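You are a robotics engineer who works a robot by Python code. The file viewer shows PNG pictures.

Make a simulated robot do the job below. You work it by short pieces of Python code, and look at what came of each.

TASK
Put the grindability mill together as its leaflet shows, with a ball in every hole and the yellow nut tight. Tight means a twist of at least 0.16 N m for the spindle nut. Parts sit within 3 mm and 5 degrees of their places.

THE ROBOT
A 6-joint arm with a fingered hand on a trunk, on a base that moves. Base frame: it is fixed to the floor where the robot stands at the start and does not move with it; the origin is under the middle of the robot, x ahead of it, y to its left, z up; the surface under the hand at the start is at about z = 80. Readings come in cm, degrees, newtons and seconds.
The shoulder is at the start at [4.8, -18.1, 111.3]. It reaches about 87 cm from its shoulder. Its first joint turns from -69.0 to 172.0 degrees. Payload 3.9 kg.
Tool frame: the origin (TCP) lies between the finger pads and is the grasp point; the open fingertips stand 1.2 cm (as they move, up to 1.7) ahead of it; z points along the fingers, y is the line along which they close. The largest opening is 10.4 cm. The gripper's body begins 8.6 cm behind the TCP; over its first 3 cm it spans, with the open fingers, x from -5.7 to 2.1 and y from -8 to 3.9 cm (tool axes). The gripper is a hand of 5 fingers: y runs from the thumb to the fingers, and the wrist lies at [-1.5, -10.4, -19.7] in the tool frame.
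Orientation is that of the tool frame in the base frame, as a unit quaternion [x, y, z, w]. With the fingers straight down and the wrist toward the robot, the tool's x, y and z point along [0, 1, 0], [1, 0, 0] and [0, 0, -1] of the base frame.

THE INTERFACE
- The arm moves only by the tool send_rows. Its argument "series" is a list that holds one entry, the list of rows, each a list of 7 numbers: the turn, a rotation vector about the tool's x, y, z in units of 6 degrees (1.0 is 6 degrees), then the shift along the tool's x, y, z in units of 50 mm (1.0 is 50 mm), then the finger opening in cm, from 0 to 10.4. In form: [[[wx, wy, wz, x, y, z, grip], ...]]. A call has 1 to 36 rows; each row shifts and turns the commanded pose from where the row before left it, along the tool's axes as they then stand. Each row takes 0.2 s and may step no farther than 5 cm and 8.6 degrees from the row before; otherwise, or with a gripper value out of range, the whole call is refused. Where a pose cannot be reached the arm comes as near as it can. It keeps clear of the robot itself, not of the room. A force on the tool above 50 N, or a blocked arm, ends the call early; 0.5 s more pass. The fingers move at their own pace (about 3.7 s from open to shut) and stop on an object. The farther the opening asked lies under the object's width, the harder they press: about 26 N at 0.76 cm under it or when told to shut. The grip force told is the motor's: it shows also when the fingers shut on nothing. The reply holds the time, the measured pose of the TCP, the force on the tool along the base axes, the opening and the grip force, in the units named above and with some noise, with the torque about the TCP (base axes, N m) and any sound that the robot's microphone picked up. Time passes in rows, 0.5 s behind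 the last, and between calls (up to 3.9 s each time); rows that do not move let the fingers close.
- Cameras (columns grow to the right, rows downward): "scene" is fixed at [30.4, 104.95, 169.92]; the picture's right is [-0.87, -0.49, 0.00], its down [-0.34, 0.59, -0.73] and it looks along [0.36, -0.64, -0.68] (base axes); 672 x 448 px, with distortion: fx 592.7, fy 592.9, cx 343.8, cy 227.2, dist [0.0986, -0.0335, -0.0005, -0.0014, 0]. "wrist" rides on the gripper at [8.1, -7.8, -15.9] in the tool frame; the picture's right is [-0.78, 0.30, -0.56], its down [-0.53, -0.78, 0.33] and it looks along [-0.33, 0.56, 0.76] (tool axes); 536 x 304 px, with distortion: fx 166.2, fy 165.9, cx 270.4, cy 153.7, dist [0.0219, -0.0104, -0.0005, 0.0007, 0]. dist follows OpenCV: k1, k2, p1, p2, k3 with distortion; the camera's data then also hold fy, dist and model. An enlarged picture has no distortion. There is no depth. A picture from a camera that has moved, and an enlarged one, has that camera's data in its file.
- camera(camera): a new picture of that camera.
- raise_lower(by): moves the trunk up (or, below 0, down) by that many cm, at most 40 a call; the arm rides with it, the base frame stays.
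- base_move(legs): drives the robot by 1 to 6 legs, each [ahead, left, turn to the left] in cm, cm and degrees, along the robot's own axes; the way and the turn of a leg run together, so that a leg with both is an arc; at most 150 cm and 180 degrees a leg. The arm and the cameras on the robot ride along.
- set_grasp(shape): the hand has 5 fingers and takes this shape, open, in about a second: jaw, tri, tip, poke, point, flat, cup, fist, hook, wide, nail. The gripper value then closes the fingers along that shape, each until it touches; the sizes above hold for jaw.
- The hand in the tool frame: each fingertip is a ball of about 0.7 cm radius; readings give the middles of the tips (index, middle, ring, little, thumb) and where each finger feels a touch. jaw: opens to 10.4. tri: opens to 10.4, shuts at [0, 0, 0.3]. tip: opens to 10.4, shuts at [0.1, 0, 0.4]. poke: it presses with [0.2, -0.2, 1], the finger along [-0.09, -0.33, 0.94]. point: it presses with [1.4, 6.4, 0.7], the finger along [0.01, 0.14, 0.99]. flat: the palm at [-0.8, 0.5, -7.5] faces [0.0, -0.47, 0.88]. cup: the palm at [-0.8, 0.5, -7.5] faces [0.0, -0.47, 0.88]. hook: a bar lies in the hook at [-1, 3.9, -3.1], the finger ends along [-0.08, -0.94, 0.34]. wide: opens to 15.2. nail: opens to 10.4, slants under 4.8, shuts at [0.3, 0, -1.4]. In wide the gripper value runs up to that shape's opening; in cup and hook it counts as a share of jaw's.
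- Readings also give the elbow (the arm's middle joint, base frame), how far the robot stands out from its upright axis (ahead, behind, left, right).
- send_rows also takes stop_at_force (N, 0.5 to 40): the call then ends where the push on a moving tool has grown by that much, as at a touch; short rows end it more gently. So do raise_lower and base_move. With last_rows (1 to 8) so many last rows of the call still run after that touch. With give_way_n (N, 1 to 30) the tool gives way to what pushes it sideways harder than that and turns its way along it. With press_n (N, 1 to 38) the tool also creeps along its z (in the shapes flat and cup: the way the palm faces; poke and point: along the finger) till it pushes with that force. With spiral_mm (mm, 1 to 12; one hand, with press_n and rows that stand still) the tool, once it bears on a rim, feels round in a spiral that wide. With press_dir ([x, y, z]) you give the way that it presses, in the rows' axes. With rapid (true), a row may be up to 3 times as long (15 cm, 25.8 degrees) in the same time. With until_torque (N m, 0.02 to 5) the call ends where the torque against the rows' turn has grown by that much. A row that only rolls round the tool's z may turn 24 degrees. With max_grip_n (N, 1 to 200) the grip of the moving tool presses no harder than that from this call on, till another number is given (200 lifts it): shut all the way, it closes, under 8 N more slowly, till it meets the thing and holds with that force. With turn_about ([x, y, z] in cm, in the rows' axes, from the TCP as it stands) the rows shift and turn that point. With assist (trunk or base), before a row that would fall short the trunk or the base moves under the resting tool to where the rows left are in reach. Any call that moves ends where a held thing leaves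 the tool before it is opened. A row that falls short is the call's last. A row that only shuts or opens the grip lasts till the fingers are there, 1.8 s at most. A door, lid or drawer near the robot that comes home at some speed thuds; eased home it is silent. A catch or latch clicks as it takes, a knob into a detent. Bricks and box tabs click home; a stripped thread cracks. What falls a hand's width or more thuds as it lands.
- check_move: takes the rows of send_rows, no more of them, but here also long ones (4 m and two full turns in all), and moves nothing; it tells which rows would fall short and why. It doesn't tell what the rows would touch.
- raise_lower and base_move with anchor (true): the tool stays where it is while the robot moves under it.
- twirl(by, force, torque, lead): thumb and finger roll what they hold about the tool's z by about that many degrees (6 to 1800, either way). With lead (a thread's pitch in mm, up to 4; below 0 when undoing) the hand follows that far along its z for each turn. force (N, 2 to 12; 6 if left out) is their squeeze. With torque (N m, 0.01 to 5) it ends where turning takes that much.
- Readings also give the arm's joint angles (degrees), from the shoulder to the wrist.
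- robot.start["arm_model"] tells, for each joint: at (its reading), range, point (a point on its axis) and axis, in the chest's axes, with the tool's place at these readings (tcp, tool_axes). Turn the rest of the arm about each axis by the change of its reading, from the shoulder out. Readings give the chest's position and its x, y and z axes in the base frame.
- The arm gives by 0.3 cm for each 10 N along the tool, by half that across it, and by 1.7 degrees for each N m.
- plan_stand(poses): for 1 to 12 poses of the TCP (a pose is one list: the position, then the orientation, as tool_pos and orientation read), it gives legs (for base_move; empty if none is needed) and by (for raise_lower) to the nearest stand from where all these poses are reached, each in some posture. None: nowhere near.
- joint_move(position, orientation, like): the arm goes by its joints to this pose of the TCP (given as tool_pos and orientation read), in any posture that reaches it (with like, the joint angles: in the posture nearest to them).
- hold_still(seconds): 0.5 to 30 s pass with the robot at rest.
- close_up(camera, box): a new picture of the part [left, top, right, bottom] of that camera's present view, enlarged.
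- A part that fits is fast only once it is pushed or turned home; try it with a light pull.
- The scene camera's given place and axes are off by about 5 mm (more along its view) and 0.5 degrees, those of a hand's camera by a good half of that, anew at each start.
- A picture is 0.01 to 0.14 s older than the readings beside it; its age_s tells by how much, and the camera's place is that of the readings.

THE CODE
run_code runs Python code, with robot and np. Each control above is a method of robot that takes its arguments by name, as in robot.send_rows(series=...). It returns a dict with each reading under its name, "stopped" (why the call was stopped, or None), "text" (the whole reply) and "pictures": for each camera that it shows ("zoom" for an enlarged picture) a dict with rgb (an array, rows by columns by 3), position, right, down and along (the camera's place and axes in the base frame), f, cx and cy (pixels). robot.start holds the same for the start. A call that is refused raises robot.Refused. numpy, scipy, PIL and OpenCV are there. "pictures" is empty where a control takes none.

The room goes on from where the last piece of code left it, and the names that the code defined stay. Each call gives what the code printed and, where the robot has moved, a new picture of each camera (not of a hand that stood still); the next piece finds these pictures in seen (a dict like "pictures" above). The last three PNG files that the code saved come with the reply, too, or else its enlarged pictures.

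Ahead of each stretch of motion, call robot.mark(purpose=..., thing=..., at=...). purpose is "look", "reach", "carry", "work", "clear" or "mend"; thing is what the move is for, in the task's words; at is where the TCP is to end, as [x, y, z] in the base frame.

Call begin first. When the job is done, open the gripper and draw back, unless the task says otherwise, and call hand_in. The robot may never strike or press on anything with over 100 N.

Request:
begin()

```text
The code runs in /workdir/runs/start0.
clock: 0.0
tool_pos: [56.05, -41.44, 93.76]
orientation: [0.707, 0.707, -0.001, -0.001]
wrist_force: [0.0, -0.7, -0.1]
ft_torque: [0.0, -0.02, -0.01]
finger_gap: 10.36
grasp_force: 0.0
shape: jaw
fingertips: [[0.65, 5.86, 0.34], [-1.1, 5.89, 0.47], [-2.75, 5.94, 0.01], [-4.36, 5.63, -1.9], [-0.01, -5.94, 0.18]]
joint angles: [45.0, 39.3, 0.0, 103.8, 39.9, -100.4, 8.7]
elbow: [22.47, -38.97, 92.52]
trunk travel left (down, up): [-22.3, 23.4]
robot x, y, heading: [0.07, -0.37, -0.1]
stands out: [63.7, 28.4, 28.4, 47.6]
chest position: [1.01, -0.42, 111.78]
chest axes: [[0.9894, 0.0005, -0.1451], [0.0, 1.0, 0.0034], [0.1451, -0.0034, 0.9894]]
at 0 s; pictures: scene, wrist
```

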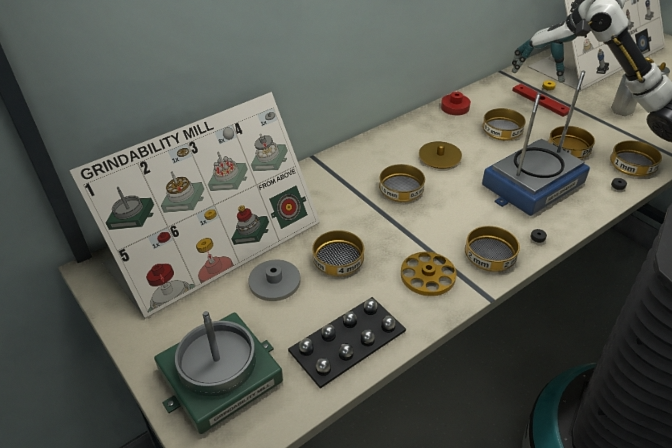

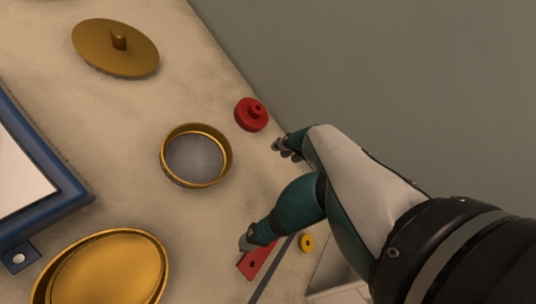

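```python
from PIL import Image
import cv2
print(robot.start.keys())
print(robot.start['arm_model'])
for k,v in robot.start['pictures'].items():
    print(k,{a:b for a,b in v.items() if a!='rgb'})
r=robot.close_up(camera='scene',box=[60,80,330,320])
z=r['pictures']['zoom']; print({a:b for a,b in z.items() if a!='rgb'}, z['rgb'].shape)
r=robot.close_up(camera='scene',box=[80,130,215,250])
r=robot.close_up(camera='scene',box=[180,100,315,215])
```

```text
dict_keys(['stopped', 'text', 'clock', 'tool_pos', 'orientation', 'wrist_force', 'ft_torque', 'finger_gap', 'grasp_force', 'shape', 'fingertips', 'joint angles', 'elbow', 'trunk travel left (down, up)', 'robot x, y, heading', 'stands out', 'chest position', 'chest axes', 'pictures', 'arm_model'])
{'at': [44.97, 39.26, 0.0, 103.81, 39.91, -100.38, 8.71], 'range': [[-66.0, 170.0], [-23.0, 147.0], [0.0, 0.0], [2.0, 144.0], [-164.0, 164.0], [-115.0, 115.0], [-172.0, 172.0]], 'point': [[3.75, -10.78, 0.12], [3.75, -17.75, 0.14], [9.19, -24.05, -5.26], [23.99, -38.76, -15.76], [31.47, -39.11, -8.91], [43.55, -42.05, 8.65], [47.47, -42.07, 4.78]], 'axis': [[-0.0005, -1.0, 0.0034], [-0.7061, -0.002, -0.7081], [0.0, 0.0, 0.0], [-0.4486, -0.7725, 0.4495], [0.5549, 0.1535, 0.8176], [0.1054, -0.9879, 0.1139], [0.7117, -0.0051, -0.7024]], 'slides': [False, False, False, False, False, False, False], 'tcp': [56.76, -40.67, -9.36], 'tool_axes': [[0.001, 1.0, -0.0062], [0.9893, -0.0001, 0.1457], [0.1457, -0.0063, -0.9893]]}
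scene {'position': array([ 30.4 , 104.95, 169.92]), 'right': array([-0.8695, -0.494 ,  0.    ]), 'down': array([-0.3354,  0.5904, -0.7341]), 'along': array([ 0.3627, -0.6383, -0.679 ]), 'f': 592.7, 'cx': 343.8, 'cy': 227.2, 'fy': 592.9, 'dist': array([ 0.0986, -0.0335, -0.0005, -0.0014,  0.    ]), 'model': 'radial', 'age_s': 0.051}
wrist {'position': array([ 48.32, -33.12, 109.69]), 'right': array([ 0.2979, -0.7761,  0.5557]), 'down': array([-0.7773, -0.5352, -0.3307]), 'along': array([ 0.5541, -0.3335, -0.7627]), 'f': 166.2, 'cx': 270.4, 'cy': 153.7, 'fy': 165.9, 'dist': array([ 0.0219, -0.0104, -0.0005,  0.0007,  0.    ]), 'model': 'radial', 'age_s': 0.021}
{'position': array([ 30.4 , 104.95, 169.92]), 'right': array([-0.8695, -0.494 ,  0.    ]), 'down': array([-0.3354,  0.5904, -0.7341]), 'along': array([ 0.3627, -0.6383, -0.679 ]), 'f': 1112.1, 'cx': 609.2, 'cy': 274.3, 'age_s': 0.051} (448, 672, 3)
at 0 s; pictures: 002_zoom.png, 003_zoom.png, 004_zoom.png
```

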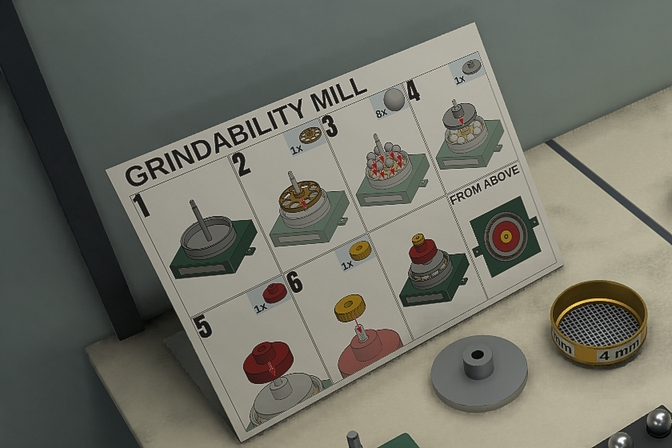

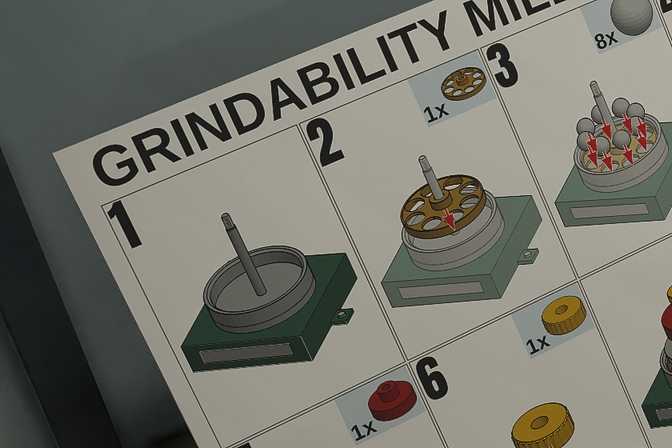

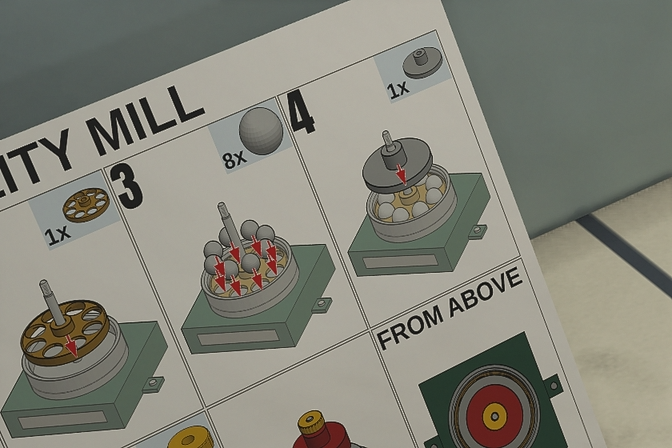

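```python
Z={}
def zoom(name,box,cam='scene'):
    r=robot.close_up(camera=cam,box=box); Z[name]=r['pictures']['zoom']; return Z[name]
zoom('l1',[115,200,245,315]);zoom('l2',[215,165,320,260]);zoom('mill',[140,295,310,440])
```

```text
at 0 s; pictures: 005_zoom.png, 006_zoom.png, 007_zoom.png
```

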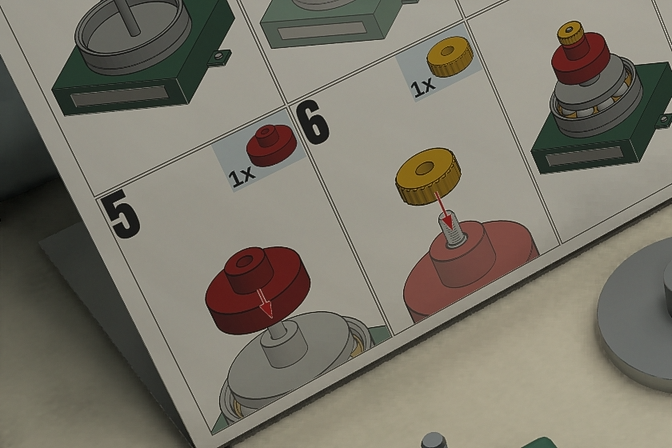

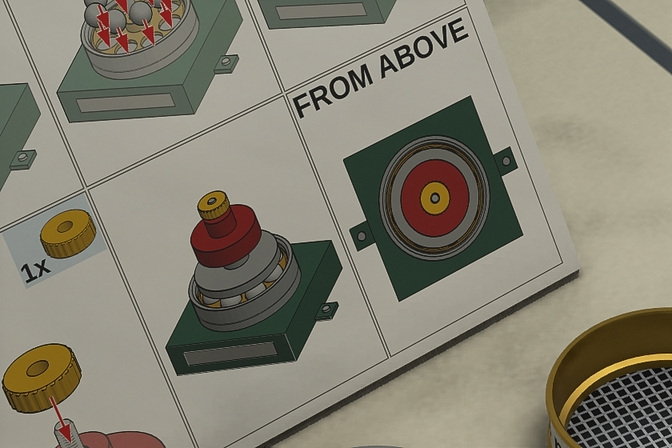

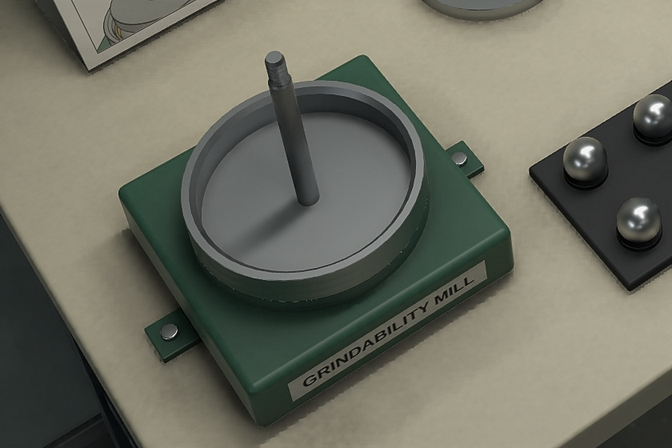

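```python
zoom('balls',[280,290,415,390]);zoom('cage',[385,240,475,305]);zoom('far',[430,55,590,150])
```

```text
at 0 s; pictures: 008_zoom.png, 009_zoom.png, 010_zoom.png
```

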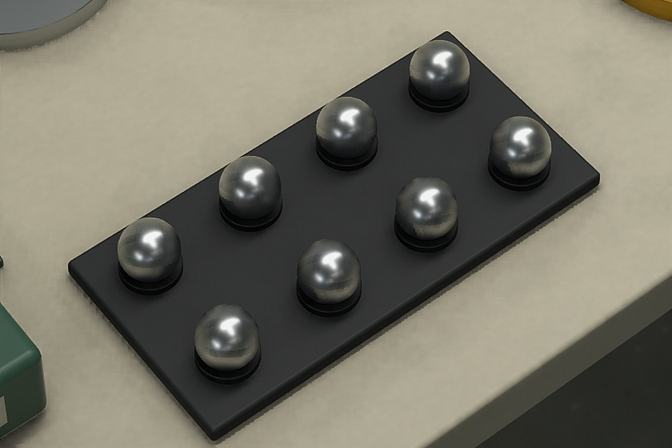

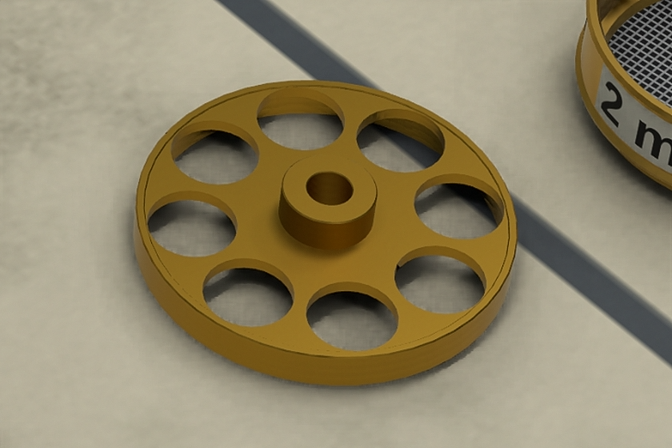

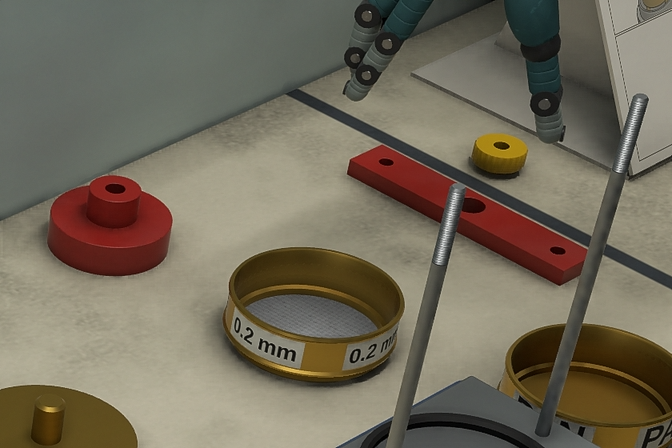

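```python
from scipy.spatial.transform import Rotation as Rot
from scipy.optimize import least_squares
np.set_printoptions(precision=2,suppress=True,linewidth=150)
def K(c): return np.array([[c['f'],0,c['cx']],[0,c.get('fy',c['f']),c['cy']],[0,0,1.]])
def Dd(c): return np.array(c['dist'],float) if 'dist' in c else np.zeros(5)
def Rc(c): return np.array([c['right'],c['down'],c['along']],float)
def ray(c,uv):
    p=cv2.undistortPoints(np.array(uv,float).reshape(-1,1,2),K(c),Dd(c)).reshape(-1,2)
    d=np.c_[p,np.ones(len(p))]@Rc(c)
    d/=np.linalg.norm(d,axis=1)[:,None]
    return d[0] if np.ndim(uv)==1 else d
def onz(c,uv,z):
    d=ray(c,uv); o=np.array(c['position'])
    return o+d*((z-o[2])/d[...,2])[...,None] if d.ndim>1 else o+d*(z-o[2])/d[2]
def proj(c,P):
    P=np.array(P,float); Q=(P.reshape(-1,3)-c['position'])@Rc(c).T
    uv=cv2.projectPoints(Q,np.zeros(3),np.zeros(3),K(c),Dd(c))[0].reshape(-1,2)
    return uv[0] if P.ndim==1 else uv
def tri(obs):
    A=np.zeros((3,3));b=np.zeros(3)
    for c,uv in obs:
        d=ray(c,uv);M=np.eye(3)-np.outer(d,d);A+=M;b+=M@c['position']
    p=np.linalg.solve(A,b)
    return p,[float(np.linalg.norm(np.cross(p-c['position'],ray(c,uv)))) for c,uv in obs]
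S0=robot.start['pictures']['scene'];W0=robot.start['pictures']['wrist']
for n,uv in dict(mill=(215,385),cage=(428,276),grey=(274,283),red=(455,106),nut=(549,87),s4=(338,262),s2=(491,256),s05=(401,190),s02=(504,131),lid=(440,157),tl=(60,266),edge1=(240,447),edge2=(495,300),edge3=(671,180),back=(500,70),back2=(313,157)).items():
    print(n,onz(S0,uv,80))
zoom('right',[540,0,672,130]);zoom('wnut',[265,210,355,275],'wrist');zoom('wred',[210,85,300,145],'wrist')
```

```text
mill [77.94 66.1  80.  ]
cage [56.17 24.69 80.  ]
grey [82.5  41.85 80.  ]
red [ 75.98 -39.3   80.  ]
nut [ 55.9  -62.19  80.  ]
s4 [74.17 30.38 80.  ]
s2 [46.96 12.85 80.  ]
s05 [73.    2.25 80.  ]
s02 [ 59.82 -33.82  80.  ]
lid [ 70.11 -14.64  80.  ]
tl [123.09  59.25  80.  ]
edge1 [67.43 72.9  80.  ]
edge2 [42.26 24.05 80.  ]
edge3 [ 18.83 -32.42  80.  ]
back [ 71.78 -65.28  80.  ]
back2 [98.33  1.33 80.  ]
at 0 s; pictures: 011_zoom.png, 012_zoom.png, 013_zoom.png
```

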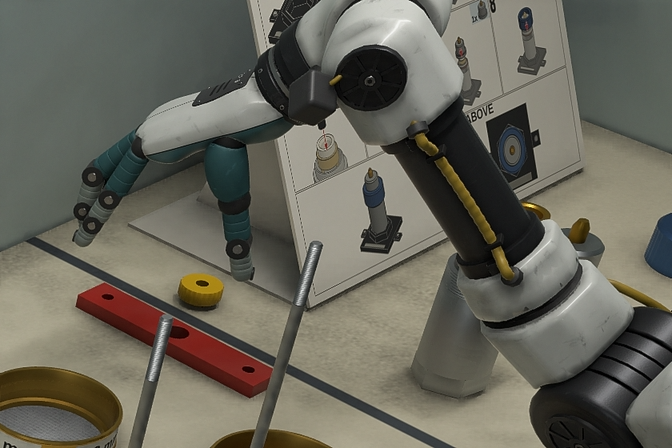

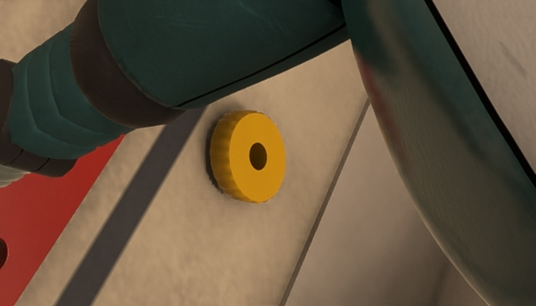

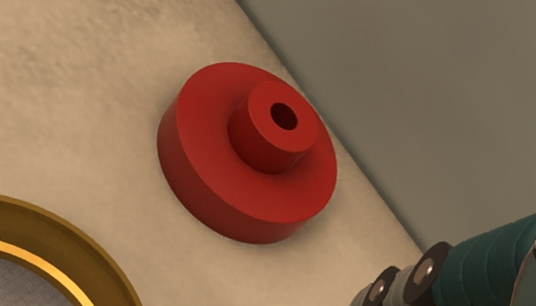

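```python
zoom('mill2',[155,305,275,405]);zoom('grey',[230,250,320,310]);zoom('red',[425,83,485,123])
for n in ['mill2','grey','red','wnut','wred','cage','balls']:
    print(n,Z[n]['f'],Z[n]['cx'],Z[n]['cy'],Z[n]['rgb'].shape)
```

```text
mill2 2679.0 911.2 -347.8 (448, 672, 3)
grey 4430.3 848.0 -169.6 (448, 672, 3)
red 6681.2 -908.7 1613.1 (448, 672, 3)
wnut 788.7 81.7 -265.9 (306, 536, 3)
wred 850.4 346.3 350.8 (306, 536, 3)
cage 4091.2 -257.0 -88.0 (448, 672, 3)
balls 2681.1 319.0 -283.5 (448, 672, 3)
at 0 s; pictures: 014_zoom.png, 015_zoom.png, 016_zoom.png
```

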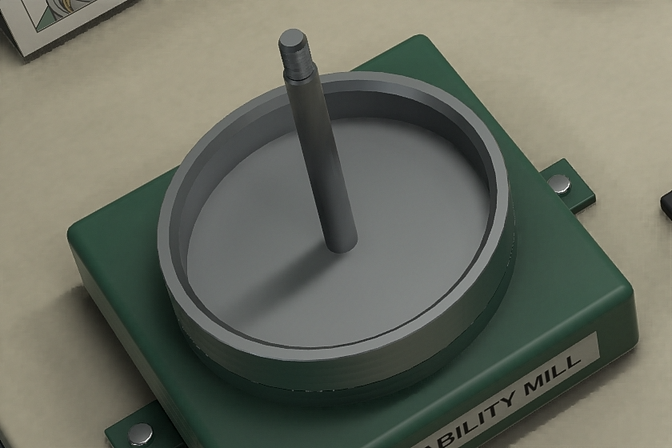

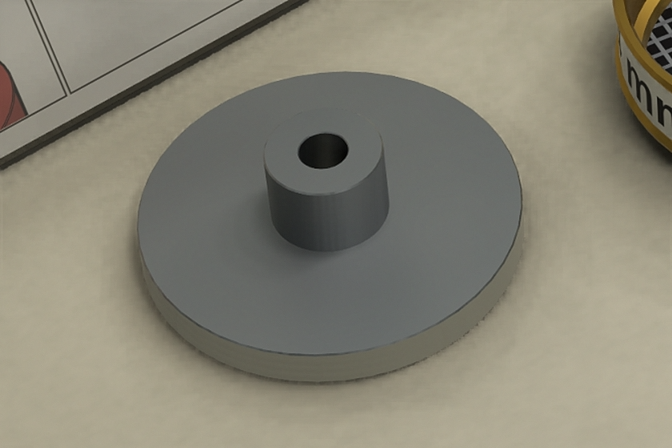

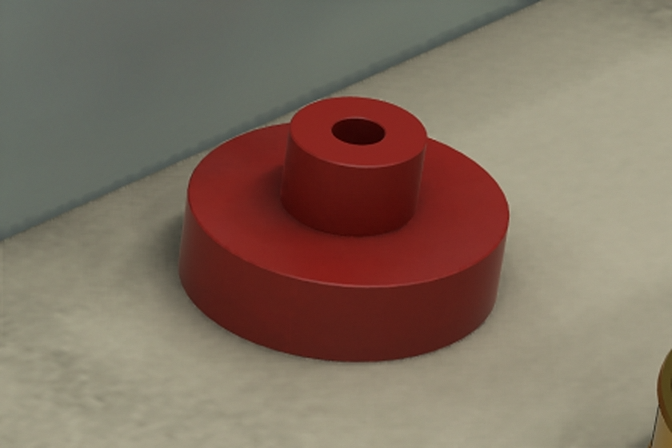

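```python
print('red top',tri([(Z['red'],(358,131)),(Z['wred'],(284,116))]))
print('nut top',tri([(Z['right'],(202.5,283)),(Z['wnut'],(258,156.5))]))
print('nut top',tri([(Z['far'],(501.5,145.5)),(Z['wnut'],(258,156.5))]))
print('lid knob',tri([(Z['far'],(49,403)),(W0,(118,32))]))
def fitcyl(c,circs,params,fixed):
    # circs: list of (rname,zname,pts)
    names=list(params)
    def f(x):
        P=dict(zip(names,x));P.update(fixed);res=[]
        for rn,zn,pts in circs:
            q=onz(c,np.array(pts,float),P[zn])
            res+=list(np.hypot(q[:,0]-P['x'],q[:,1]-P['y'])-P[rn])
        return res
    s=least_squares(f,[params[n] for n in names])
    return {n:round(float(v),2) for n,v in zip(names,s.x)},round(float(np.sqrt(np.mean(s.fun**2))),3)
print('red',fitcyl(Z['red'],[('R','z0',[(180,275),(230,334),(290,356),(350,361),(420,354),(480,326)]),('R','z1',[(188,195),(230,138),(500,186),(509,215),(480,260),(420,283),(350,287),(280,277),(210,240)]),('r','z1',[(282,200),(310,227),(350,236),(400,225)]),('r','z2',[(289,128),(358,97),(427,135),(358,167),(315,158)]),('h','z2',[(332,131),(358,117.5),(385,132),(358,145)])],dict(x=76,y=-39,R=4,r=1.5,h=.6,z1=82,z2=84),dict(z0=80)))
print('grey',fitcyl(Z['grey'],[('R','z0',[(145,280),(200,350),(260,375),(320,381),(400,369),(470,329),(510,280)]),('R','z1',[(138,230),(170,146),(250,88),(345,71),(440,92),(505,152),(522,205),(480,292),(400,341),(320,354),(230,341),(165,297)]),('r','z1',[(273,222),(295,243),(330,251),(370,238),(388,212)]),('r','z2',[(264,152),(290,187),(325,194),(365,180),(384,148)]),('h','z2',[(298,151),(323,133),(348,151),(323,169)])],dict(x=82,y=42,R=5,r=1.5,h=.6,z1=81,z2=84),dict(z0=80)))
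print('cage',fitcyl(Z['cage'],[('R','z0',[(140,275),(200,350),(270,379),(335,385),(400,376),(470,338),(510,280)]),('R','z1',[(136,205),(165,136),(230,93),(310,80),(400,97),(480,152),(517,230),(490,303),(420,347),(340,357),(250,342),(170,290)]),('r','z3',[(279,212),(295,239),(328,249),(360,241),(374,220)]),('r','z2',[(282,186),(297,214),(330,223),(362,214),(377,190),(330,154)]),('h','z2',[(305,188),(329,171),(353,188),(329,205)])],dict(x=56,y=24,R=5,r=1.5,h=.6,z1=81,z2=83,z3=81),dict(z0=80)))
# mill base corners
m=Z['mill']
for n,(t,b) in dict(front=((251,390),(262,426)),right=((510,232),(514,270))).items():
    pb=onz(m,b,80); 
    s=least_squares(lambda z:proj(m,[pb[0],pb[1],z[0]])-t,[83]); print(n,pb,s.x,s.fun)
for z in [83,83.5]:
    cs=onz(m,np.array([(251,390),(510,232),(362,54),(118,190)]),z);print(cs,cs.mean(0))
print(onz(m,np.array([(169,331),(459,158)]),80.6).mean(0))
```

```text
red top (array([ 75.29, -37.8 ,  84.32]), [0.25334392263346034, 0.2533439226334736])
nut top (array([ 55.41, -59.68,  82.44]), [0.24935651122661978, 0.24935651122661923])
nut top (array([ 55.43, -59.75,  82.36]), [0.2506976564041147, 0.2506976564040988])
lid knob (array([ 69.87, -13.95,  83.85]), [0.1901916859186298, 0.19019168591862418])
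red ({'x': 75.65, 'y': -38.44, 'R': 4.03, 'r': 1.67, 'h': 0.66, 'z1': 82.14, 'z2': 84.13}, 0.048)
grey ({'x': 82.59, 'y': 41.45, 'R': 5.16, 'r': 1.56, 'h': 0.66, 'z1': 81.08, 'z2': 83.36}, 0.032)
cage ({'x': 56.32, 'y': 24.54, 'R': 5.6, 'r': 1.4, 'h': 0.7, 'z1': 81.22, 'z2': 82.37, 'z3': 81.26}, 0.056)
front [74.3  74.18 80.  ] [83.62] [-0.62  0.2 ]
right [68.11 59.9  80.  ] [83.69] [-0.79  0.1 ]
[[74.6  73.94 83.  ]
 [68.38 59.51 83.  ]
 [83.08 53.51 83.  ]
 [89.02 68.07 83.  ]] [78.77 63.76 83.  ]
[[74.35 74.12 83.5 ]
 [68.16 59.77 83.5 ]
 [82.77 53.81 83.5 ]
 [88.68 68.28 83.5 ]] [78.49 63.99 83.5 ]
[78.39 64.04 80.6 ]
at 0 s; pictures: none, as the robot has not moved
```

```python
m=Z['mill2'];C=np.array([78.42,64.03])
def zat(c,xy,uv):
    s=least_squares(lambda z:proj(c,[xy[0],xy[1],z[0]])-uv,[83]); return round(float(s.x[0]),2),s.fun
print('top',zat(m,C,(292,38)),'shoulder',zat(m,C,(301,73)),'floor',zat(m,C,(342,241)))
print(fitcyl(m,[('R','z',[(158,230),(182,164),(240,103),(350,71),(440,93),(495,145),(509,195),(485,272),(420,336),(310,362),(220,339),(170,283)]),('r','z',[(169,230),(240,116),(350,81),(440,104),(498,195),(420,323),(310,350),(220,327)])],dict(R=6,r=5.7,z=86),dict(x=C[0],y=C[1])))
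print(fitcyl(m,[('R','z',[(158,230),(182,164),(240,103),(350,71),(440,93),(495,145),(509,195),(485,272),(420,336),(310,362),(220,339),(170,283)])],dict(R=6,x=78,y=64),dict(z=86.6)))
d=np.dot(np.r_[C,95]-m['position'],m['along']);print('thread dia',26*d/m['f'],'shaft',34*d/m['f'])
b=Z['balls']
bp=np.array([(149.5,249),(250,187),(346.5,127),(439.5,70),(226.5,337),(329,271),(426.5,208),(520,147)])
d=np.dot(np.r_[66,45,82]-b['position'],b['along']);print('ball dia',62*d/b['f'])
print(onz(b,bp,82.2))
print(onz(b,np.array([(68,266),(446,31),(600,176),(213,435)]),80.6))
f=Z['far']
# rods
p=onz(f,(543,432),85);print('rod foot',p,zat(f,p,(641,97)))
print(onz(S0,np.array([(531,215),(585,186),(483,182)]),80))
zoom('shaker',[470,60,620,225]);zoom('ball1',[290,330,340,380]);zoom('robot',[450,250,672,448])
```

```text
top (96.79, array([ 0.02, -0.  ])) shoulder (94.84, array([-0.33,  0.08])) floor (84.72, array([ 0.08, -0.02]))
({'R': 6.49, 'r': 6.07, 'z': 86.68}, 0.097)
({'R': 6.5, 'x': 78.47, 'y': 63.98}, 0.107)
thread dia 0.9162284509145203 shaft 1.1981448973497573
ball dia 2.563986747976577
[[67.74 52.86 82.2 ]
 [65.82 48.27 82.2 ]
 [63.92 43.66 82.2 ]
 [61.99 39.07 82.2 ]
 [62.96 54.87 82.2 ]
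 [61.03 50.25 82.2 ]
 [59.12 45.66 82.2 ]
 [57.22 41.04 82.2 ]]
[[70.82 54.23 80.6 ]
 [63.34 35.79 80.6 ]
 [54.16 39.59 80.6 ]
 [61.73 57.98 80.6 ]]
rod foot [ 43.92 -23.8   85.  ] (106.0, array([1.22, 0.36]))
[[ 43.55  -4.07  80.  ]
 [ 35.64 -20.47  80.  ]
 [ 57.07 -10.24  80.  ]]
at 0 s; pictures: 017_zoom.png, 018_zoom.png, 019_zoom.png
```

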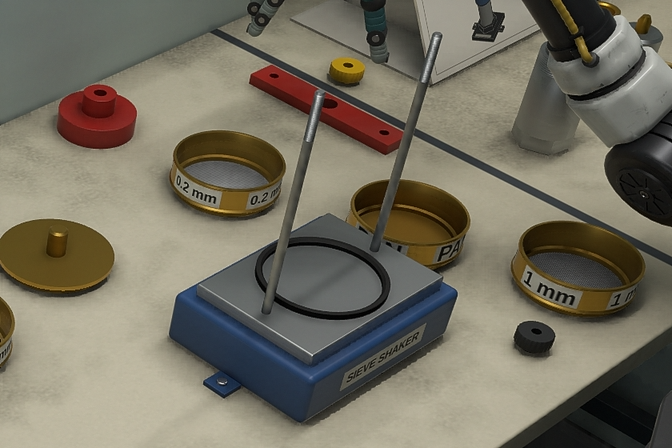

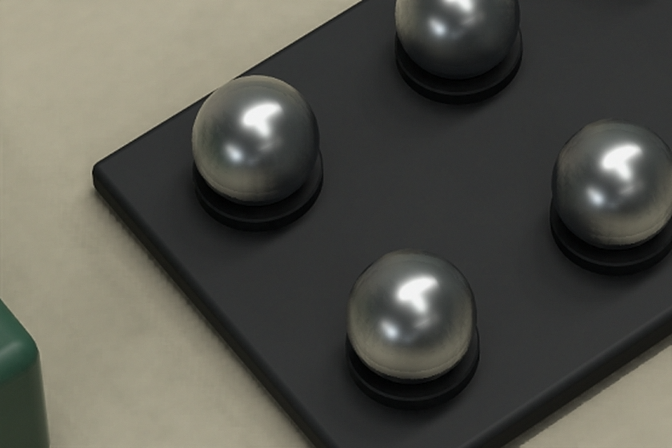

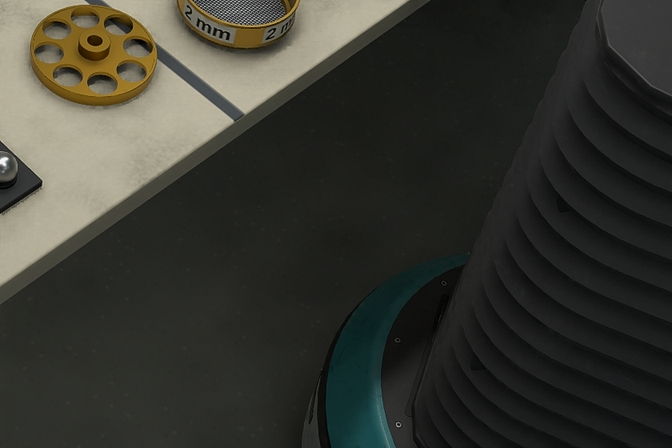

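```python
AM=robot.start['arm_model']
AT=np.array(AM['at']);RG=np.array(AM['range']);PT=np.array(AM['point']);AX=np.array(AM['axis'])
JI=[0,1,3,4,5,6]
def rv(ax,a):
    ax=ax/np.linalg.norm(ax);k=np.array([[0,-ax[2],ax[1]],[ax[2],0,-ax[0]],[-ax[1],ax[0],0]])
    return np.eye(3)+np.sin(a)*k+(1-np.cos(a))*k@k
T0R=Rot.from_matrix(np.array(AM['tool_axes']).T).as_matrix()
def fk(q,ch):
    R=ch[1].copy();t=ch[0].copy();pts=[];axs=[]
    for i in JI:
        pts.append(R@PT[i]+t);axs.append(R@AX[i])
        Ri=rv(AX[i],np.radians(q[i]-AT[i]));t=t+R@(PT[i]-Ri@PT[i]);R=R@Ri
    return R@np.array(AM['tcp'])+t,R@T0R,np.array(pts),np.array(axs)
def chest(r): return (np.array(r['chest position'],float),Rot.from_matrix(np.array(r['chest axes']).T).as_matrix())
def ik(p,R,ch,q0,it=40):
    q=np.array(q0,float)
    for k in range(it):
        P,Q,pts,axs=fk(q,ch)
        e=np.r_[p-P,20*cv2.Rodrigues(R@Q.T)[0].ravel()]
        if np.linalg.norm(e)<0.02:break
        J=np.r_[np.cross(axs,P-pts).T,20*axs.T]
        dq=np.degrees(np.linalg.solve(J.T@J+1.0*np.eye(6),J.T@e))
        dq*=min(1,25/np.abs(dq).max())
        q[JI]+=dq;q=np.clip(q,RG[:,0],RG[:,1])
    return q,np.linalg.norm(e)
def margin(q): return min((q-RG[:,0])[JI].min(),(RG[:,1]-q)[JI].min())
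CH0=chest(robot.start)
print(fk(robot.start['joint angles'],CH0))
RD=np.array([[0,1,0],[1,0,0],[0,0,-1.]]).T
def ori(yaw,a=0,b=0):
    # yaw: heading of tool y; a: tilt so that 'up' leans to tool +x ; b: up leans to tool -y
    return Rot.from_euler('z',yaw,degrees=True).as_matrix()@RD@Rot.from_euler('x',b,degrees=True).as_matrix()@Rot.from_euler('y',a,degrees=True).as_matrix()
print(ori(0,30).T@[0,0,1],ori(0,0,20).T@[0,0,1])
nb=np.array([np.cos(np.radians(-22.5)),np.sin(np.radians(-22.5)),0]);ub=np.array([-nb[1],nb[0],0])
def chest_at(n,u,hd,dz):
    Rz=Rot.from_euler('z',hd,degrees=True).as_matrix()
    return (n*nb+u*ub+Rz@np.array([0.94,-0.05,111.78+dz]),Rz@CH0[1])
for dz in [10,22]:
  for n,u,hd in [(0,80,0),(-5,80,0),(-5,90,-22),(-10,80,0),(0,70,0),(0,60,0)]:
    ch=chest_at(n,u,hd,dz);out=[]
    for a in [0,30]:
        ok=[]
        for sgn in (1,-1):
            q,e=ik(np.r_[C,88],ori(0,a),ch,AT,100)
            last=None
            for y in range(0,271,15):
                R=ori(sgn*y,a);x=ori(sgn*y)[:,0]
                q,e=ik(np.r_[C,88]-3.8*x,R,ch,q)
                if e>0.1:break
                last=sgn*y
            ok.append(last)
        out.append(ok)
    print(dz,n,u,hd,out)
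```

```text
(array([ 55.8 , -41.07,  94.18]), array([[ 0.,  1.,  0.],
       [ 1., -0., -0.],
       [-0.,  0., -1.]]), array([[  4.74, -11.2 , 111.32],
       [  4.74, -18.17, 111.31],
       [ 22.46, -39.13,  92.59],
       [ 30.85, -39.5 ,  98.29],
       [ 45.34, -42.5 , 113.91],
       [ 48.66, -42.51, 109.51]]), array([[-0.  , -1.  ,  0.  ],
       [-0.8 ,  0.  , -0.6 ],
       [-0.38, -0.77,  0.51],
       [ 0.67,  0.15,  0.73],
       [ 0.12, -0.99,  0.09],
       [ 0.6 , -0.  , -0.8 ]]))
[ 0.5   0.   -0.87] [ 0.   -0.34 -0.94]
10 0 80 0 [[None, None], [60, -30]]
10 -5 80 0 [[90, -15], [75, -30]]
10 -5 90 -22 [[None, None], [60, -30]]
10 -10 80 0 [[120, -30], [60, -45]]
10 0 70 0 [[None, None], [90, 0]]
10 0 60 0 [[None, None], [None, None]]
22 0 80 0 [[120, 0], [75, -30]]
22 -5 80 0 [[135, -30], [60, -45]]
22 -5 90 -22 [[90, 0], [30, -30]]
22 -10 80 0 [[90, -135], [45, -60]]
22 0 70 0 [[None, None], [60, -15]]
22 0 60 0 [[None, None], [None, None]]
at 0 s; pictures: none, as the robot has not moved
```

```python
import time
t0=time.time()
res=[]
for dz in [22]:
  for n in [0,-5,-10,-15]:
   for u in [70,78,86,94,102]:
    for hd in [0,-22]:
        ch=chest_at(n,u,hd,dz);out=[]
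        for a in [0,15,30]:
            ok=[]
            for sgn in (1,-1):
                q,e=ik(np.r_[C,88],ori(0,a),ch,AT,60);q2=q
                last=None
                for y in range(0,271,15):
                    R=ori(sgn*y,a);x=ori(sgn*y)[:,0]
                    q,e=ik(np.r_[C,88]-3.8*x,R,ch,q,20)
                    q2,e2=ik(np.r_[C,98]-3.8*x,R,ch,q,20)
                    if e>0.1 or e2>0.1:break
                    last=sgn*y
                ok.append(last)
            out.append(ok)
        print(dz,n,u,hd,out)
print(time.time()-t0)
```

```text
22 0 70 0 [[None, None], [None, None], [60, 0]]
22 0 70 -22 [[None, None], [None, None], [None, None]]
22 0 78 0 [[None, None], [75, 0], [60, -15]]
22 0 78 -22 [[None, None], [None, None], [None, None]]
22 0 86 0 [[75, -15], [60, -30], [60, -45]]
22 0 86 -22 [[None, None], [None, None], [60, 0]]
22 0 94 0 [[90, -75], [75, -60], [60, -60]]
22 0 94 -22 [[None, None], [45, -15], [45, -30]]
22 0 102 0 [[None, None], [None, None], [None, None]]
22 0 102 -22 [[60, -30], [45, -45], [30, -60]]
22 -5 70 0 [[None, None], [60, 0], [45, -15]]
22 -5 70 -22 [[None, None], [None, None], [None, None]]
22 -5 78 0 [[90, 0], [75, -15], [60, -30]]
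22 -5 78 -22 [[None, None], [None, None], [None, None]]
22 -5 86 0 [[90, -45], [75, -45], [60, -45]]
22 -5 86 -22 [[None, None], [None, None], [30, -15]]
22 -5 94 0 [[90, -90], [75, -120], [60, -90]]
22 -5 94 -22 [[75, 0], [60, -30], [30, -30]]
22 -5 102 0 [[90, -90], [75, -105], [60, 0]]
22 -5 102 -22 [[75, -45], [60, -60], [30, -60]]
22 -10 70 0 [[75, 0], [45, -15], [30, -30]]
22 -10 70 -22 [[None, None], [None, None], [None, None]]
22 -10 78 0 [[90, -30], [60, -30], [45, -45]]
22 -10 78 -22 [[None, None], [None, None], [15, 0]]
22 -10 86 0 [[90, -90], [60, -75], [45, -75]]
22 -10 86 -22 [[None, None], [30, 0], [15, -15]]
22 -10 94 0 [[90, -90], [75, -120], [45, -135]]
22 -10 94 -22 [[60, -15], [45, -30], [15, -45]]
22 -10 102 0 [[90, -90], [75, -105], [30, -135]]
22 -10 102 -22 [[60, -60], [30, -60], [15, -75]]
22 -15 70 0 [[45, -30], [30, -30], [15, -45]]
22 -15 70 -22 [[None, None], [None, None], [None, None]]
22 -15 78 0 [[60, -105], [45, -60], [15, -60]]
22 -15 78 -22 [[None, None], [None, None], [0, 0]]
22 -15 86 0 [[75, -105], [45, -120], [30, -135]]
22 -15 86 -22 [[None, None], [15, -15], [0, -30]]
22 -15 94 0 [[75, -105], [45, -120], [30, -135]]
22 -15 94 -22 [[45, -30], [15, -45], [0, -45]]
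22 -15 102 0 [[75, -90], [45, -120], [15, -135]]
22 -15 102 -22 [[30, -120], [15, -90], [0, -75]]
6.006439208984375
at 0 s; pictures: none, as the robot has not moved
```

```python
robot.mark(purpose='reach',thing='ball cage (brass disc with the holes)',at=[56.3,24.5,82.4])
r=robot.raise_lower(by=21);print(r['text'])
r=robot.set_grasp(shape='tip');print(r['text'])
LAST=r
```

```text
clock: 3.1
tool_pos: [56.15, -41.36, 114.68]
orientation: [0.707, 0.707, 0.001, 0.0]
wrist_force: [-0.5, -0.4, -0.1]
ft_torque: [-0.03, 0.02, -0.01]
finger_gap: 10.36
grasp_force: 0.2
shape: jaw
fingertips: [[0.65, 5.86, 0.34], [-1.1, 5.89, 0.47], [-2.75, 5.94, 0.01], [-4.36, 5.63, -1.9], [-0.01, -5.94, 0.18]]
joint angles: [42.8, 32.0, 0.0, 93.5, 32.1, -98.5, 1.8]
elbow: [22.14, -35.7, 114.41]
trunk travel left (down, up): [-43.3, 2.4]
robot x, y, heading: [0.07, -0.37, -0.1]
stands out: [63.7, 28.4, 28.4, 47.6]
chest position: [-2.72, -0.4, 133.07]
chest axes: [[1.0, 0.0, -0.0034], [0.0, 1.0, 0.0034], [0.0034, -0.0034, 1.0]]
clock: 4.0
tool_pos: [56.03, -41.33, 114.6]
orientation: [0.708, 0.706, 0.001, 0.0]
wrist_force: [-0.3, 0.5, 0.4]
ft_torque: [-0.02, -0.02, 0.0]
finger_gap: 10.38
grasp_force: 0.2
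shape: tip
fingertips: [[0.02, 5.72, 0.35], [-0.87, -0.36, -4.52], [-2.41, -0.71, -5.35], [-3.63, -0.92, -5.74], [-0.01, -5.94, 0.18]]
joint angles: [43.0, 32.0, 0.0, 93.6, 32.1, -98.7, 1.9]
elbow: [22.39, -35.73, 114.42]
trunk travel left (down, up): [-43.3, 2.4]
robot x, y, heading: [0.07, -0.37, -0.1]
stands out: [62.8, 28.4, 28.4, 47.6]
chest position: [-2.73, -0.39, 133.06]
chest axes: [[1.0, 0.0, -0.0034], [0.0, 1.0, 0.0033], [0.0034, -0.0033, 1.0]]
at 4 s; pictures: scene, wrist
```

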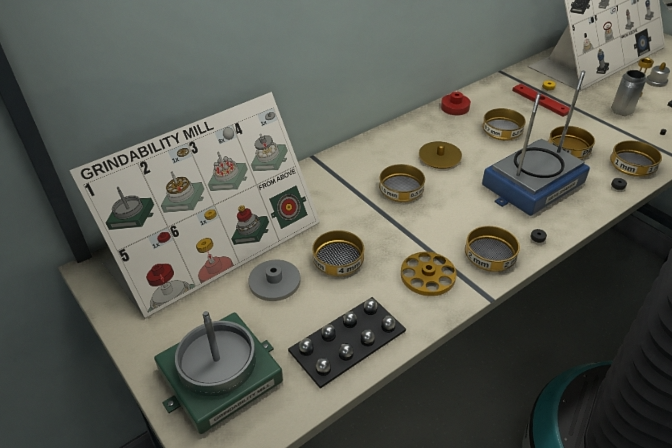

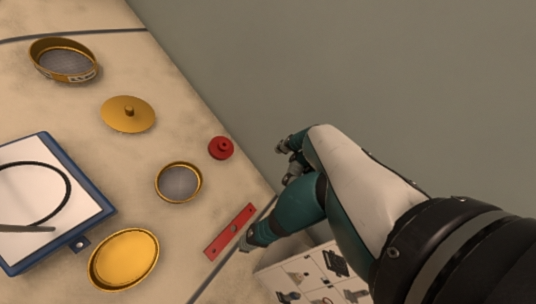

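```python
W1=seen['wrist'];R1=LAST
zoom('wred1',[175,120,265,175],'wrist');zoom('right2',[590,40,672,145]);zoom('nut',[519,66,579,106])
```

```text
at 4 s; pictures: 023_zoom.png, 024_zoom.png, 025_zoom.png
```

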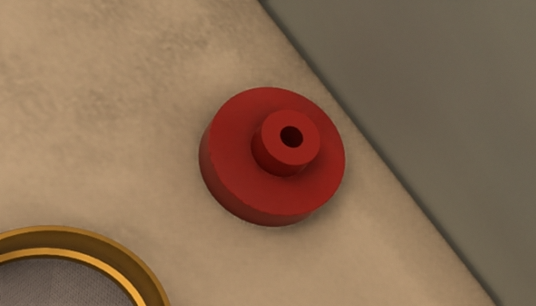

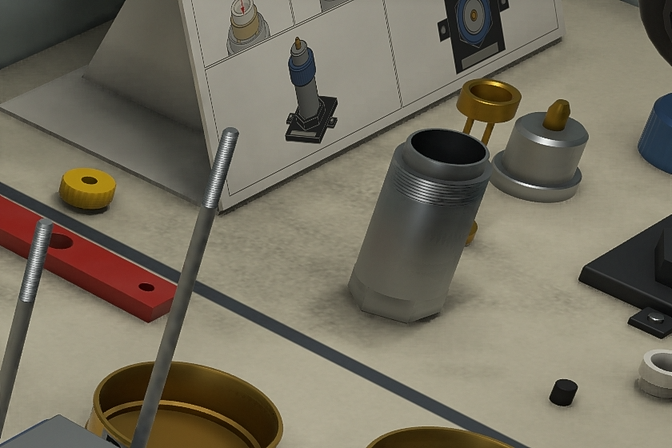

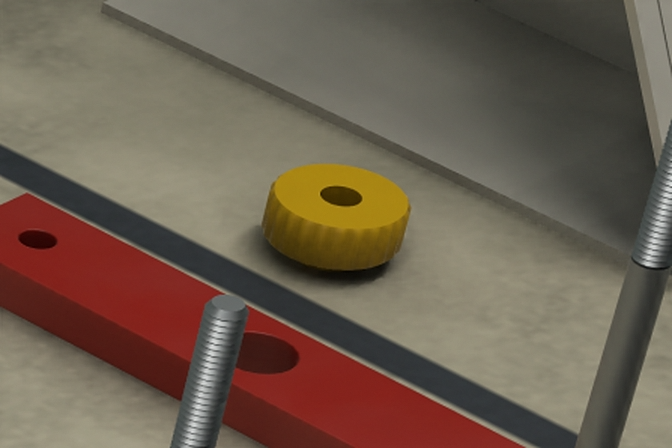

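```python
CH1=chest(R1);Q1=np.array(R1['joint angles'])
def chest_at(n,u,hd,dz=0):
    Rz=Rot.from_euler('z',hd,degrees=True).as_matrix()
    return (n*nb+u*ub+Rz@np.array([-2.8,-0.03,133.06+dz]),Rz@CH1[1])
def mg(p,R,ch):
    q,e=ik(np.array(p,float),R,ch,Q1,60)
    return (min(margin(q),q[3]-20) if e<0.1 else -e)
t0=time.time()
for hd in [0,10]:
 for n in [0,-4,-8]:
  for u in [74,80,86,92]:
    ch=chest_at(n,u,hd);best=None
    for y0 in [0,15,30]:
        ms=[]
        for y in y0+np.array([-67.5,-22.5,22.5,67.5]):
            x=ori(y)[:,0]
            for a,s in [(8,-1),(-25,1)]:
                ms.append(min(mg(np.r_[C,z]+s*rr*x,ori(y,a),ch) for z,rr in [(87.5,3.8),(93,6)]))
        if best is None or min(ms)>best[0]:best=(min(ms),y0,np.round(ms))
    cg=max((min(mg([56.3,24.5,z],ori(y,27),ch) for z in (82,92)),y) for y in (-60,-40,-20,0))
    cp=max((min(mg(np.r_[C,z],ori(y,27),ch) for z in (86,102)),y) for y in (-40,-20,0,20))
    bl=max((min(mg([x_,y_,z],ori(y,0),ch) for z in (82,92) for x_,y_ in [(63,54.9),(57.2,41)]),y) for y in (-60,-30,0,30))
    print(hd,n,u,round(best[0]),best[1],best[2],np.round(cg),np.round(cp),np.round(bl))
print(time.time()-t0)
```

```text
0 0 74 -26 30 [-11. -15.   6. -26.  16. -19.   5.   9.] [ -4. -60.] [12. 20.] [ 8. 30.]
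0 0 80 -19 15 [ -9.  -7.   8. -19.  22. -18.  11.  10.] [-10.   0.] [16. 20.] [-2.  0.]
0 0 86 -14 15 [ -1.  -3.  19. -14.  26.  -9.   7.  18.] [ -7. -20.] [21. 20.] [  2. -60.]
0 0 92 -6 0 [ 3.  5. 22. -6. 34. -6. 13. 12.] [-12.   0.] [24. 20.] [ -4. -60.]
0 -4 74 -18 15 [ -9. -11.   5. -17.  17. -18.  -0.   5.] [ -4. -40.] [16. 20.] [13. 30.]
0 -4 80 -13 15 [ -3.  -3.  13. -13.  24. -11.  19.  16.] [ -7. -40.] [19. 20.] [  2. -30.]
0 -4 86 -8 0 [-0.  4. 16. -6. 31. -8. 17. 18.] [-9.  0.] [25.  0.] [  9. -60.]
0 -4 92 -1 0 [ 9.  8. 27. -1. 35. -0. 15. 19.] [-2.  0.] [29. 20.] [ -3. -60.]
0 -8 74 -13 30 [  0. -12.  13. -13.  21.  -6.  -6.  18.] [24.  0.] [19. 20.] [20. 30.]
0 -8 80 -8 15 [ 2. -6. 16. -8. 26. -5. -3. 20.] [14.  0.] [22.  0.] [18.  0.]
0 -8 86 -2 0 [ 5. -1. 20. -1. 32. -2. 22. 22.] [19.  0.] [28.  0.] [ 19. -30.]
0 -8 92 3 0 [14.  6. 29.  3. 36.  6. 19. 26.] [ -4. -20.] [33.  0.] [ 21. -60.]
10 0 74 -15 15 [ -6.  -1.  11. -12.  25. -15.  14.  11.] [-16. -60.] [20. 20.] [-0.  0.]
10 0 80 -9 15 [ 0.  2. 20. -9. 31. -8. 11. 16.] [-16. -40.] [23. 20.] [ -1. -60.]
10 0 86 -5 15 [10.  5. 21. -5. 36. -1. 10. 11.] [-22.   0.] [19. 20.] [ -2. -60.]
10 0 92 3 0 [15.  5. 16.  3. 27.  4. 24.  7.] [-18.   0.] [18. 20.] [ -9. -60.]
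10 -4 74 -7 15 [ 0. -1. 16. -7. 28. -7. 20. 18.] [-10. -60.] [24. 20.] [  1. -30.]
10 -4 80 -4 15 [ 7.  6. 24. -4. 32. -1. 14. 22.] [-14. -20.] [28. 20.] [  8. -60.]
10 -4 86 2 0 [11. 10. 26.  3. 38.  2. 20. 17.] [-20.   0.] [27. 20.] [ -3. -60.]
10 -4 92 8 0 [20.  8. 22.  8. 36. 12. 21. 13.] [-16.   0.] [26. 20.] [ -8. -60.]
10 -8 74 -5 0 [ 3. -5. 15.  1. 28. -3. 25. 13.] [ -9. -60.] [26. 20.] [  9. -30.]
10 -8 80 0 15 [13.  0. 28.  2. 34.  5. 16. 29.] [ -8. -20.] [31.  0.] [ 14. -60.]
10 -8 86 6 15 [21. 13. 36.  6. 36. 15. 15. 25.] [-19.   0.] [36. 20.] [ -3. -60.]
10 -8 92 13 0 [20. 13. 30. 13. 45. 19. 20. 20.] [-7.  0.] [36. 20.] [-10. -60.]
15.746237754821777
at 4 s; pictures: none, as the robot has not moved
```

```python
t0=time.time()
for hd in [0,10]:
 for n in [-11,-14,-17,-20]:
  for u in [80,86,92]:
    ch=chest_at(n,u,hd);best=None
    for y0 in [-15,0,15]:
        ms=[]
        for y in y0+np.array([-67.5,-22.5,22.5,67.5]):
            x=ori(y)[:,0]
            for a,s in [(8,-1),(-25,1)]:
                ms.append(min(mg(np.r_[C,z]+s*rr*x,ori(y,a),ch) for z,rr in [(87.5,3.8),(93,6)]))
        if best is None or min(ms)>best[0]:best=(min(ms),y0,np.round(ms))
    cg=max((min(mg([56.3,24.5,z],ori(y,27),ch) for z in (82,92)),y) for y in (-60,-40,-20,0))
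    cp=max((min(mg(np.r_[C,z],ori(y,27),ch) for z in (86,102)),y) for y in (-40,-20,0,20))
    bl=max((min(mg([x_,y_,z],ori(y,0),ch) for z in (82,92) for x_,y_ in [(63,54.9),(57.2,41)]),y) for y in (-60,-30,0,30))
    gr=max((min(mg([82.6,41.5,z],ori(y,10),ch) for z in (82.5,92)),y) for y in (-60,-30,0))
    print(hd,n,u,round(best[0]),best[1],best[2],np.round(cg),np.round(cp),np.round(bl),np.round(gr))
print(time.time()-t0)
```

```text
0 -11 80 -9 -15 [-0. -9. 10. -4. 22. -5. 18.  6.] [33.  0.] [25. 20.] [27. 30.] [ 24. -30.]
0 -11 86 -4 15 [13. -2. 26.  0. 33.  7. -4. 27.] [-2.  0.] [30.  0.] [ 23. -30.] [ 26. -30.]
0 -11 92 -1 0 [16. -1. 31.  6. 37. 10. -0. 32.] [ -0. -20.] [ 34. -20.] [ 23. -60.] [ 24. -30.]
0 -14 80 -8 0 [ 5. -8. 16. -1. 26. -0. -5. 17.] [ 41. -20.] [27. 20.] [33. 30.] [ -1. -60.]
0 -14 86 -8 -15 [ 8. -8. 19. -4. 31.  3. -1. 18.] [ 26. -20.] [32.  0.] [31. 30.] [ -3. -30.]
0 -14 92 -6 -15 [15. -6. 27. 10. 39.  9. -0. 29.] [ 21. -40.] [ 35. -20.] [ 23. -60.] [ -0. -30.]
0 -17 80 -16 0 [  8. -16.  18.  -9.  22.   3.  -7.  19.] [ 44. -60.] [27.  0.] [34. 30.] [ -4. -30.]
0 -17 86 -8 0 [14. -8. 25.  7. 30.  9. -7. 29.] [ 40. -40.] [33.  0.] [38. 30.] [ -3. -30.]
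0 -17 92 -7 0 [20. -4. 32. 11. 34. 16. -7. 37.] [ 34. -60.] [ 36. -20.] [38. 30.] [ -3. -60.]
0 -20 80 -18 0 [ 10. -10.  20. -18.  -4.   6. -10.  21.] [ 49. -60.] [ 23. -20.] [35. 30.] [ -6. -30.]
0 -20 86 -16 0 [ 16. -16.  26.  -3.  -3.  11.  -9.  30.] [ 42. -60.] [ 29. -20.] [39. 30.] [ -6. -30.]
0 -20 92 -9 0 [22. -9. 33. 12. 10. 18. -9. 38.] [ 29. -60.] [ 36. -20.] [45. 30.] [ -6. -30.]
10 -11 80 -3 15 [16. -1. 30.  5. 36. 10. -3. 33.] [-10. -40.] [33.  0.] [ 19. -60.] [ 38. -30.]
10 -11 86 -1 0 [20. -1. 34. 11. 41. 13. 24. 28.] [-5.  0.] [35. 20.] [ -1. -60.] [ 39. -30.]
10 -11 92 11 0 [20. 11. 35. 16. 46. 23. 21. 25.] [-11.   0.] [43. 20.] [-9.  0.] [ 38. -30.]
10 -14 80 -6 0 [15. -6. 27.  9. 38. 10. -3. 31.] [-2.  0.] [35.  0.] [ 22. -30.] [ 24. -30.]
10 -14 86 -6 -15 [17. -6. 30. 15. 44. 13. 28. 32.] [ -4. -40.] [39.  0.] [ 18. -60.] [ 25. -30.]
10 -14 92 -1 0 [22. -1. 42. 19. 45. 26. -1. 31.] [ -5. -20.] [40.  0.] [ -8. -60.] [ 22. -30.]
10 -17 80 -7 0 [18. -7. 29.  7. 39. 13. -5. 33.] [-0.  0.] [37.  0.] [ 27. -30.] [ -0. -30.]
10 -17 86 -5 0 [24. -5. 37. 16. 43. 20. -5. 40.] [ -3. -40.] [40.  0.] [ 19. -60.] [ -0. -30.]
10 -17 92 -4 0 [24. -2. 45. 21. 44. 29. -4. 37.] [ -5. -60.] [46.  0.] [ -6. -60.] [ -0. -60.]
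10 -20 80 -9 0 [20. -9. 30. -9. 24. 16. -8. 34.] [ 16. -20.] [36.  0.] [ 32. -30.] [ -4. -30.]
10 -20 86 -7 0 [26. -7. 38. 14. 31. 22. -7. 43.] [ -4. -20.] [40.  0.] [ 21. -60.] [ -4. -60.]
10 -20 92 -8 -15 [20. -8. 40.  7. 47. 26. -4. 43.] [ -2. -60.] [ 45. -20.] [ -1. -60.] [ -4. -60.]
15.657707452774048
at 4 s; pictures: none, as the robot has not moved
```

```python
def drive(n,u,hd=None,**kw):
    global LAST
    x,y,h=LAST['robot x, y, heading'];t=n*nb+u*ub
    d=Rot.from_euler('z',-h,degrees=True).apply([t[0]-x,t[1]-y,0])
    legs=[[float(d[0]),float(d[1]),0.0]]
    if hd is not None and abs(hd-h)>0.5:
        th=np.radians(hd-h);V=np.array([[np.sin(th),-(1-np.cos(th))],[1-np.cos(th),np.sin(th)]])/th
        v=np.linalg.solve(V,d[:2]);legs=[[float(v[0]),float(v[1]),float(hd-h)]]
    LAST=robot.base_move(legs=legs,**kw);return LAST
r=drive(-10,62);print(r['text'])
```

```text
clock: 8.0
tool_pos: [70.39, 20.23, 114.89]
orientation: [0.702, 0.712, 0.001, 0.0]
wrist_force: [-0.1, 0.0, 0.1]
ft_torque: [-0.01, 0.0, 0.01]
finger_gap: 10.41
grasp_force: 0.0
shape: tip
fingertips: [[-0.07, 5.83, 0.22], [-0.86, -0.32, -4.69], [-2.52, -0.71, -5.51], [-3.6, -0.79, -6.3], [0.0, -5.99, 0.19]]
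joint angles: [43.0, 32.0, 0.0, 93.7, 32.1, -98.8, 1.9]
elbow: [36.47, 25.48, 114.84]
trunk travel left (down, up): [-43.3, 2.4]
robot x, y, heading: [13.42, 60.96, 0.9]
stands out: [62.8, 30.6, 29.1, 47.5]
chest position: [10.97, 60.3, 133.08]
chest axes: [[0.9999, 0.0135, -0.0035], [-0.0135, 0.9999, 0.0026], [0.0035, -0.0026, 1.0]]
at 8 s; pictures: scene, wrist
```

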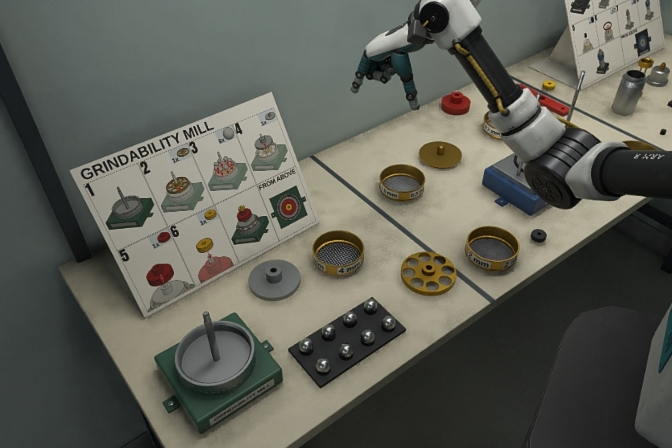

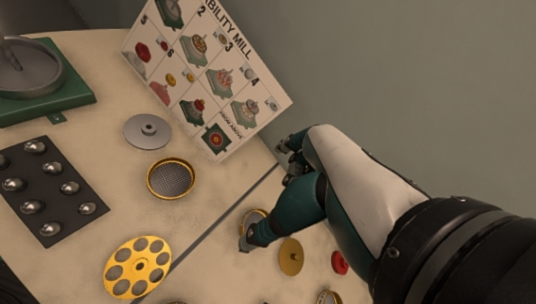

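```python
def pose(r=None):
    r=r or LAST
    return np.array(r['tool_pos'],float),Rot.from_quat(r['orientation']).as_matrix()
def zoom(name,box,cam='scene'):
    r=robot.close_up(camera=cam,box=[int(round(v)) for v in box]); Z[name]=r['pictures']['zoom']; Z[name]['r']={k:v for k,v in r.items() if k!='pictures'}; return Z[name]
def zoomat(name,P,w,cam='scene'):
    c=robot.camera(camera=cam)['pictures'][cam];H,Wd=c['rgb'].shape[:2]
    u,v=proj(c,P);h=w*H/Wd
    l=np.clip(u-w/2,0,Wd-w);t=np.clip(v-h/2,0,H-h)
    return zoom(name,[l,t,l+w,t+h],cam)
def show(c,name,pts=(),circs=(),sc=1):
    im=cv2.resize(c['rgb'],None,fx=sc,fy=sc,interpolation=cv2.INTER_CUBIC).copy()
    for p in pts:
        u=(proj(c,p)+0.5)*sc-0.5;cv2.drawMarker(im,(int(round(u[0])),int(round(u[1]))),(255,0,255),cv2.MARKER_CROSS,7,1)
    for cc in circs:
        ce,rr=cc[:2];t=np.linspace(0,2*np.pi,48,endpoint=False)
        for u in (proj(c,np.array(ce)+rr*np.c_[np.cos(t),np.sin(t),0*t])+0.5)*sc-0.5:
            cv2.circle(im,(int(round(u[0])),int(round(u[1]))),0 if sc==1 else 1,(0,255,255),-1)
    Image.fromarray(im).save(name+'.png')
W2=seen['wrist']
z=zoom('hand2',[335,10,465,120]);print(z['r'].keys());print(z['r']['text'])
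p,R=pose()
show(z,'a',[p+R@t for t in LAST['fingertips']],sc=2)
show(zoomat('wcage2',[56.3,24.5,82],90,'wrist'),'b',[[56.32,24.54,82.37]])
show(zoomat('wgrey2',[82.6,41.5,82],90,'wrist'),'c',[[82.59,41.45,83.36]])
print(W2['position'],Z['wcage2']['position'],Z['wgrey2']['position'],p+R@[8.1,-7.8,-15.9])
```

```text
dict_keys(['stopped', 'text', '4.15 times; it has an f, cx and cy of its own'])
4.15 times; it has an f, cx and cy of its own
[ 62.41  28.17 130.66] [ 62.41  28.17 130.66] [ 62.41  28.17 130.66] [ 62.45  28.2  130.79]
at 8 s; pictures: a.png, b.png, c.png
```

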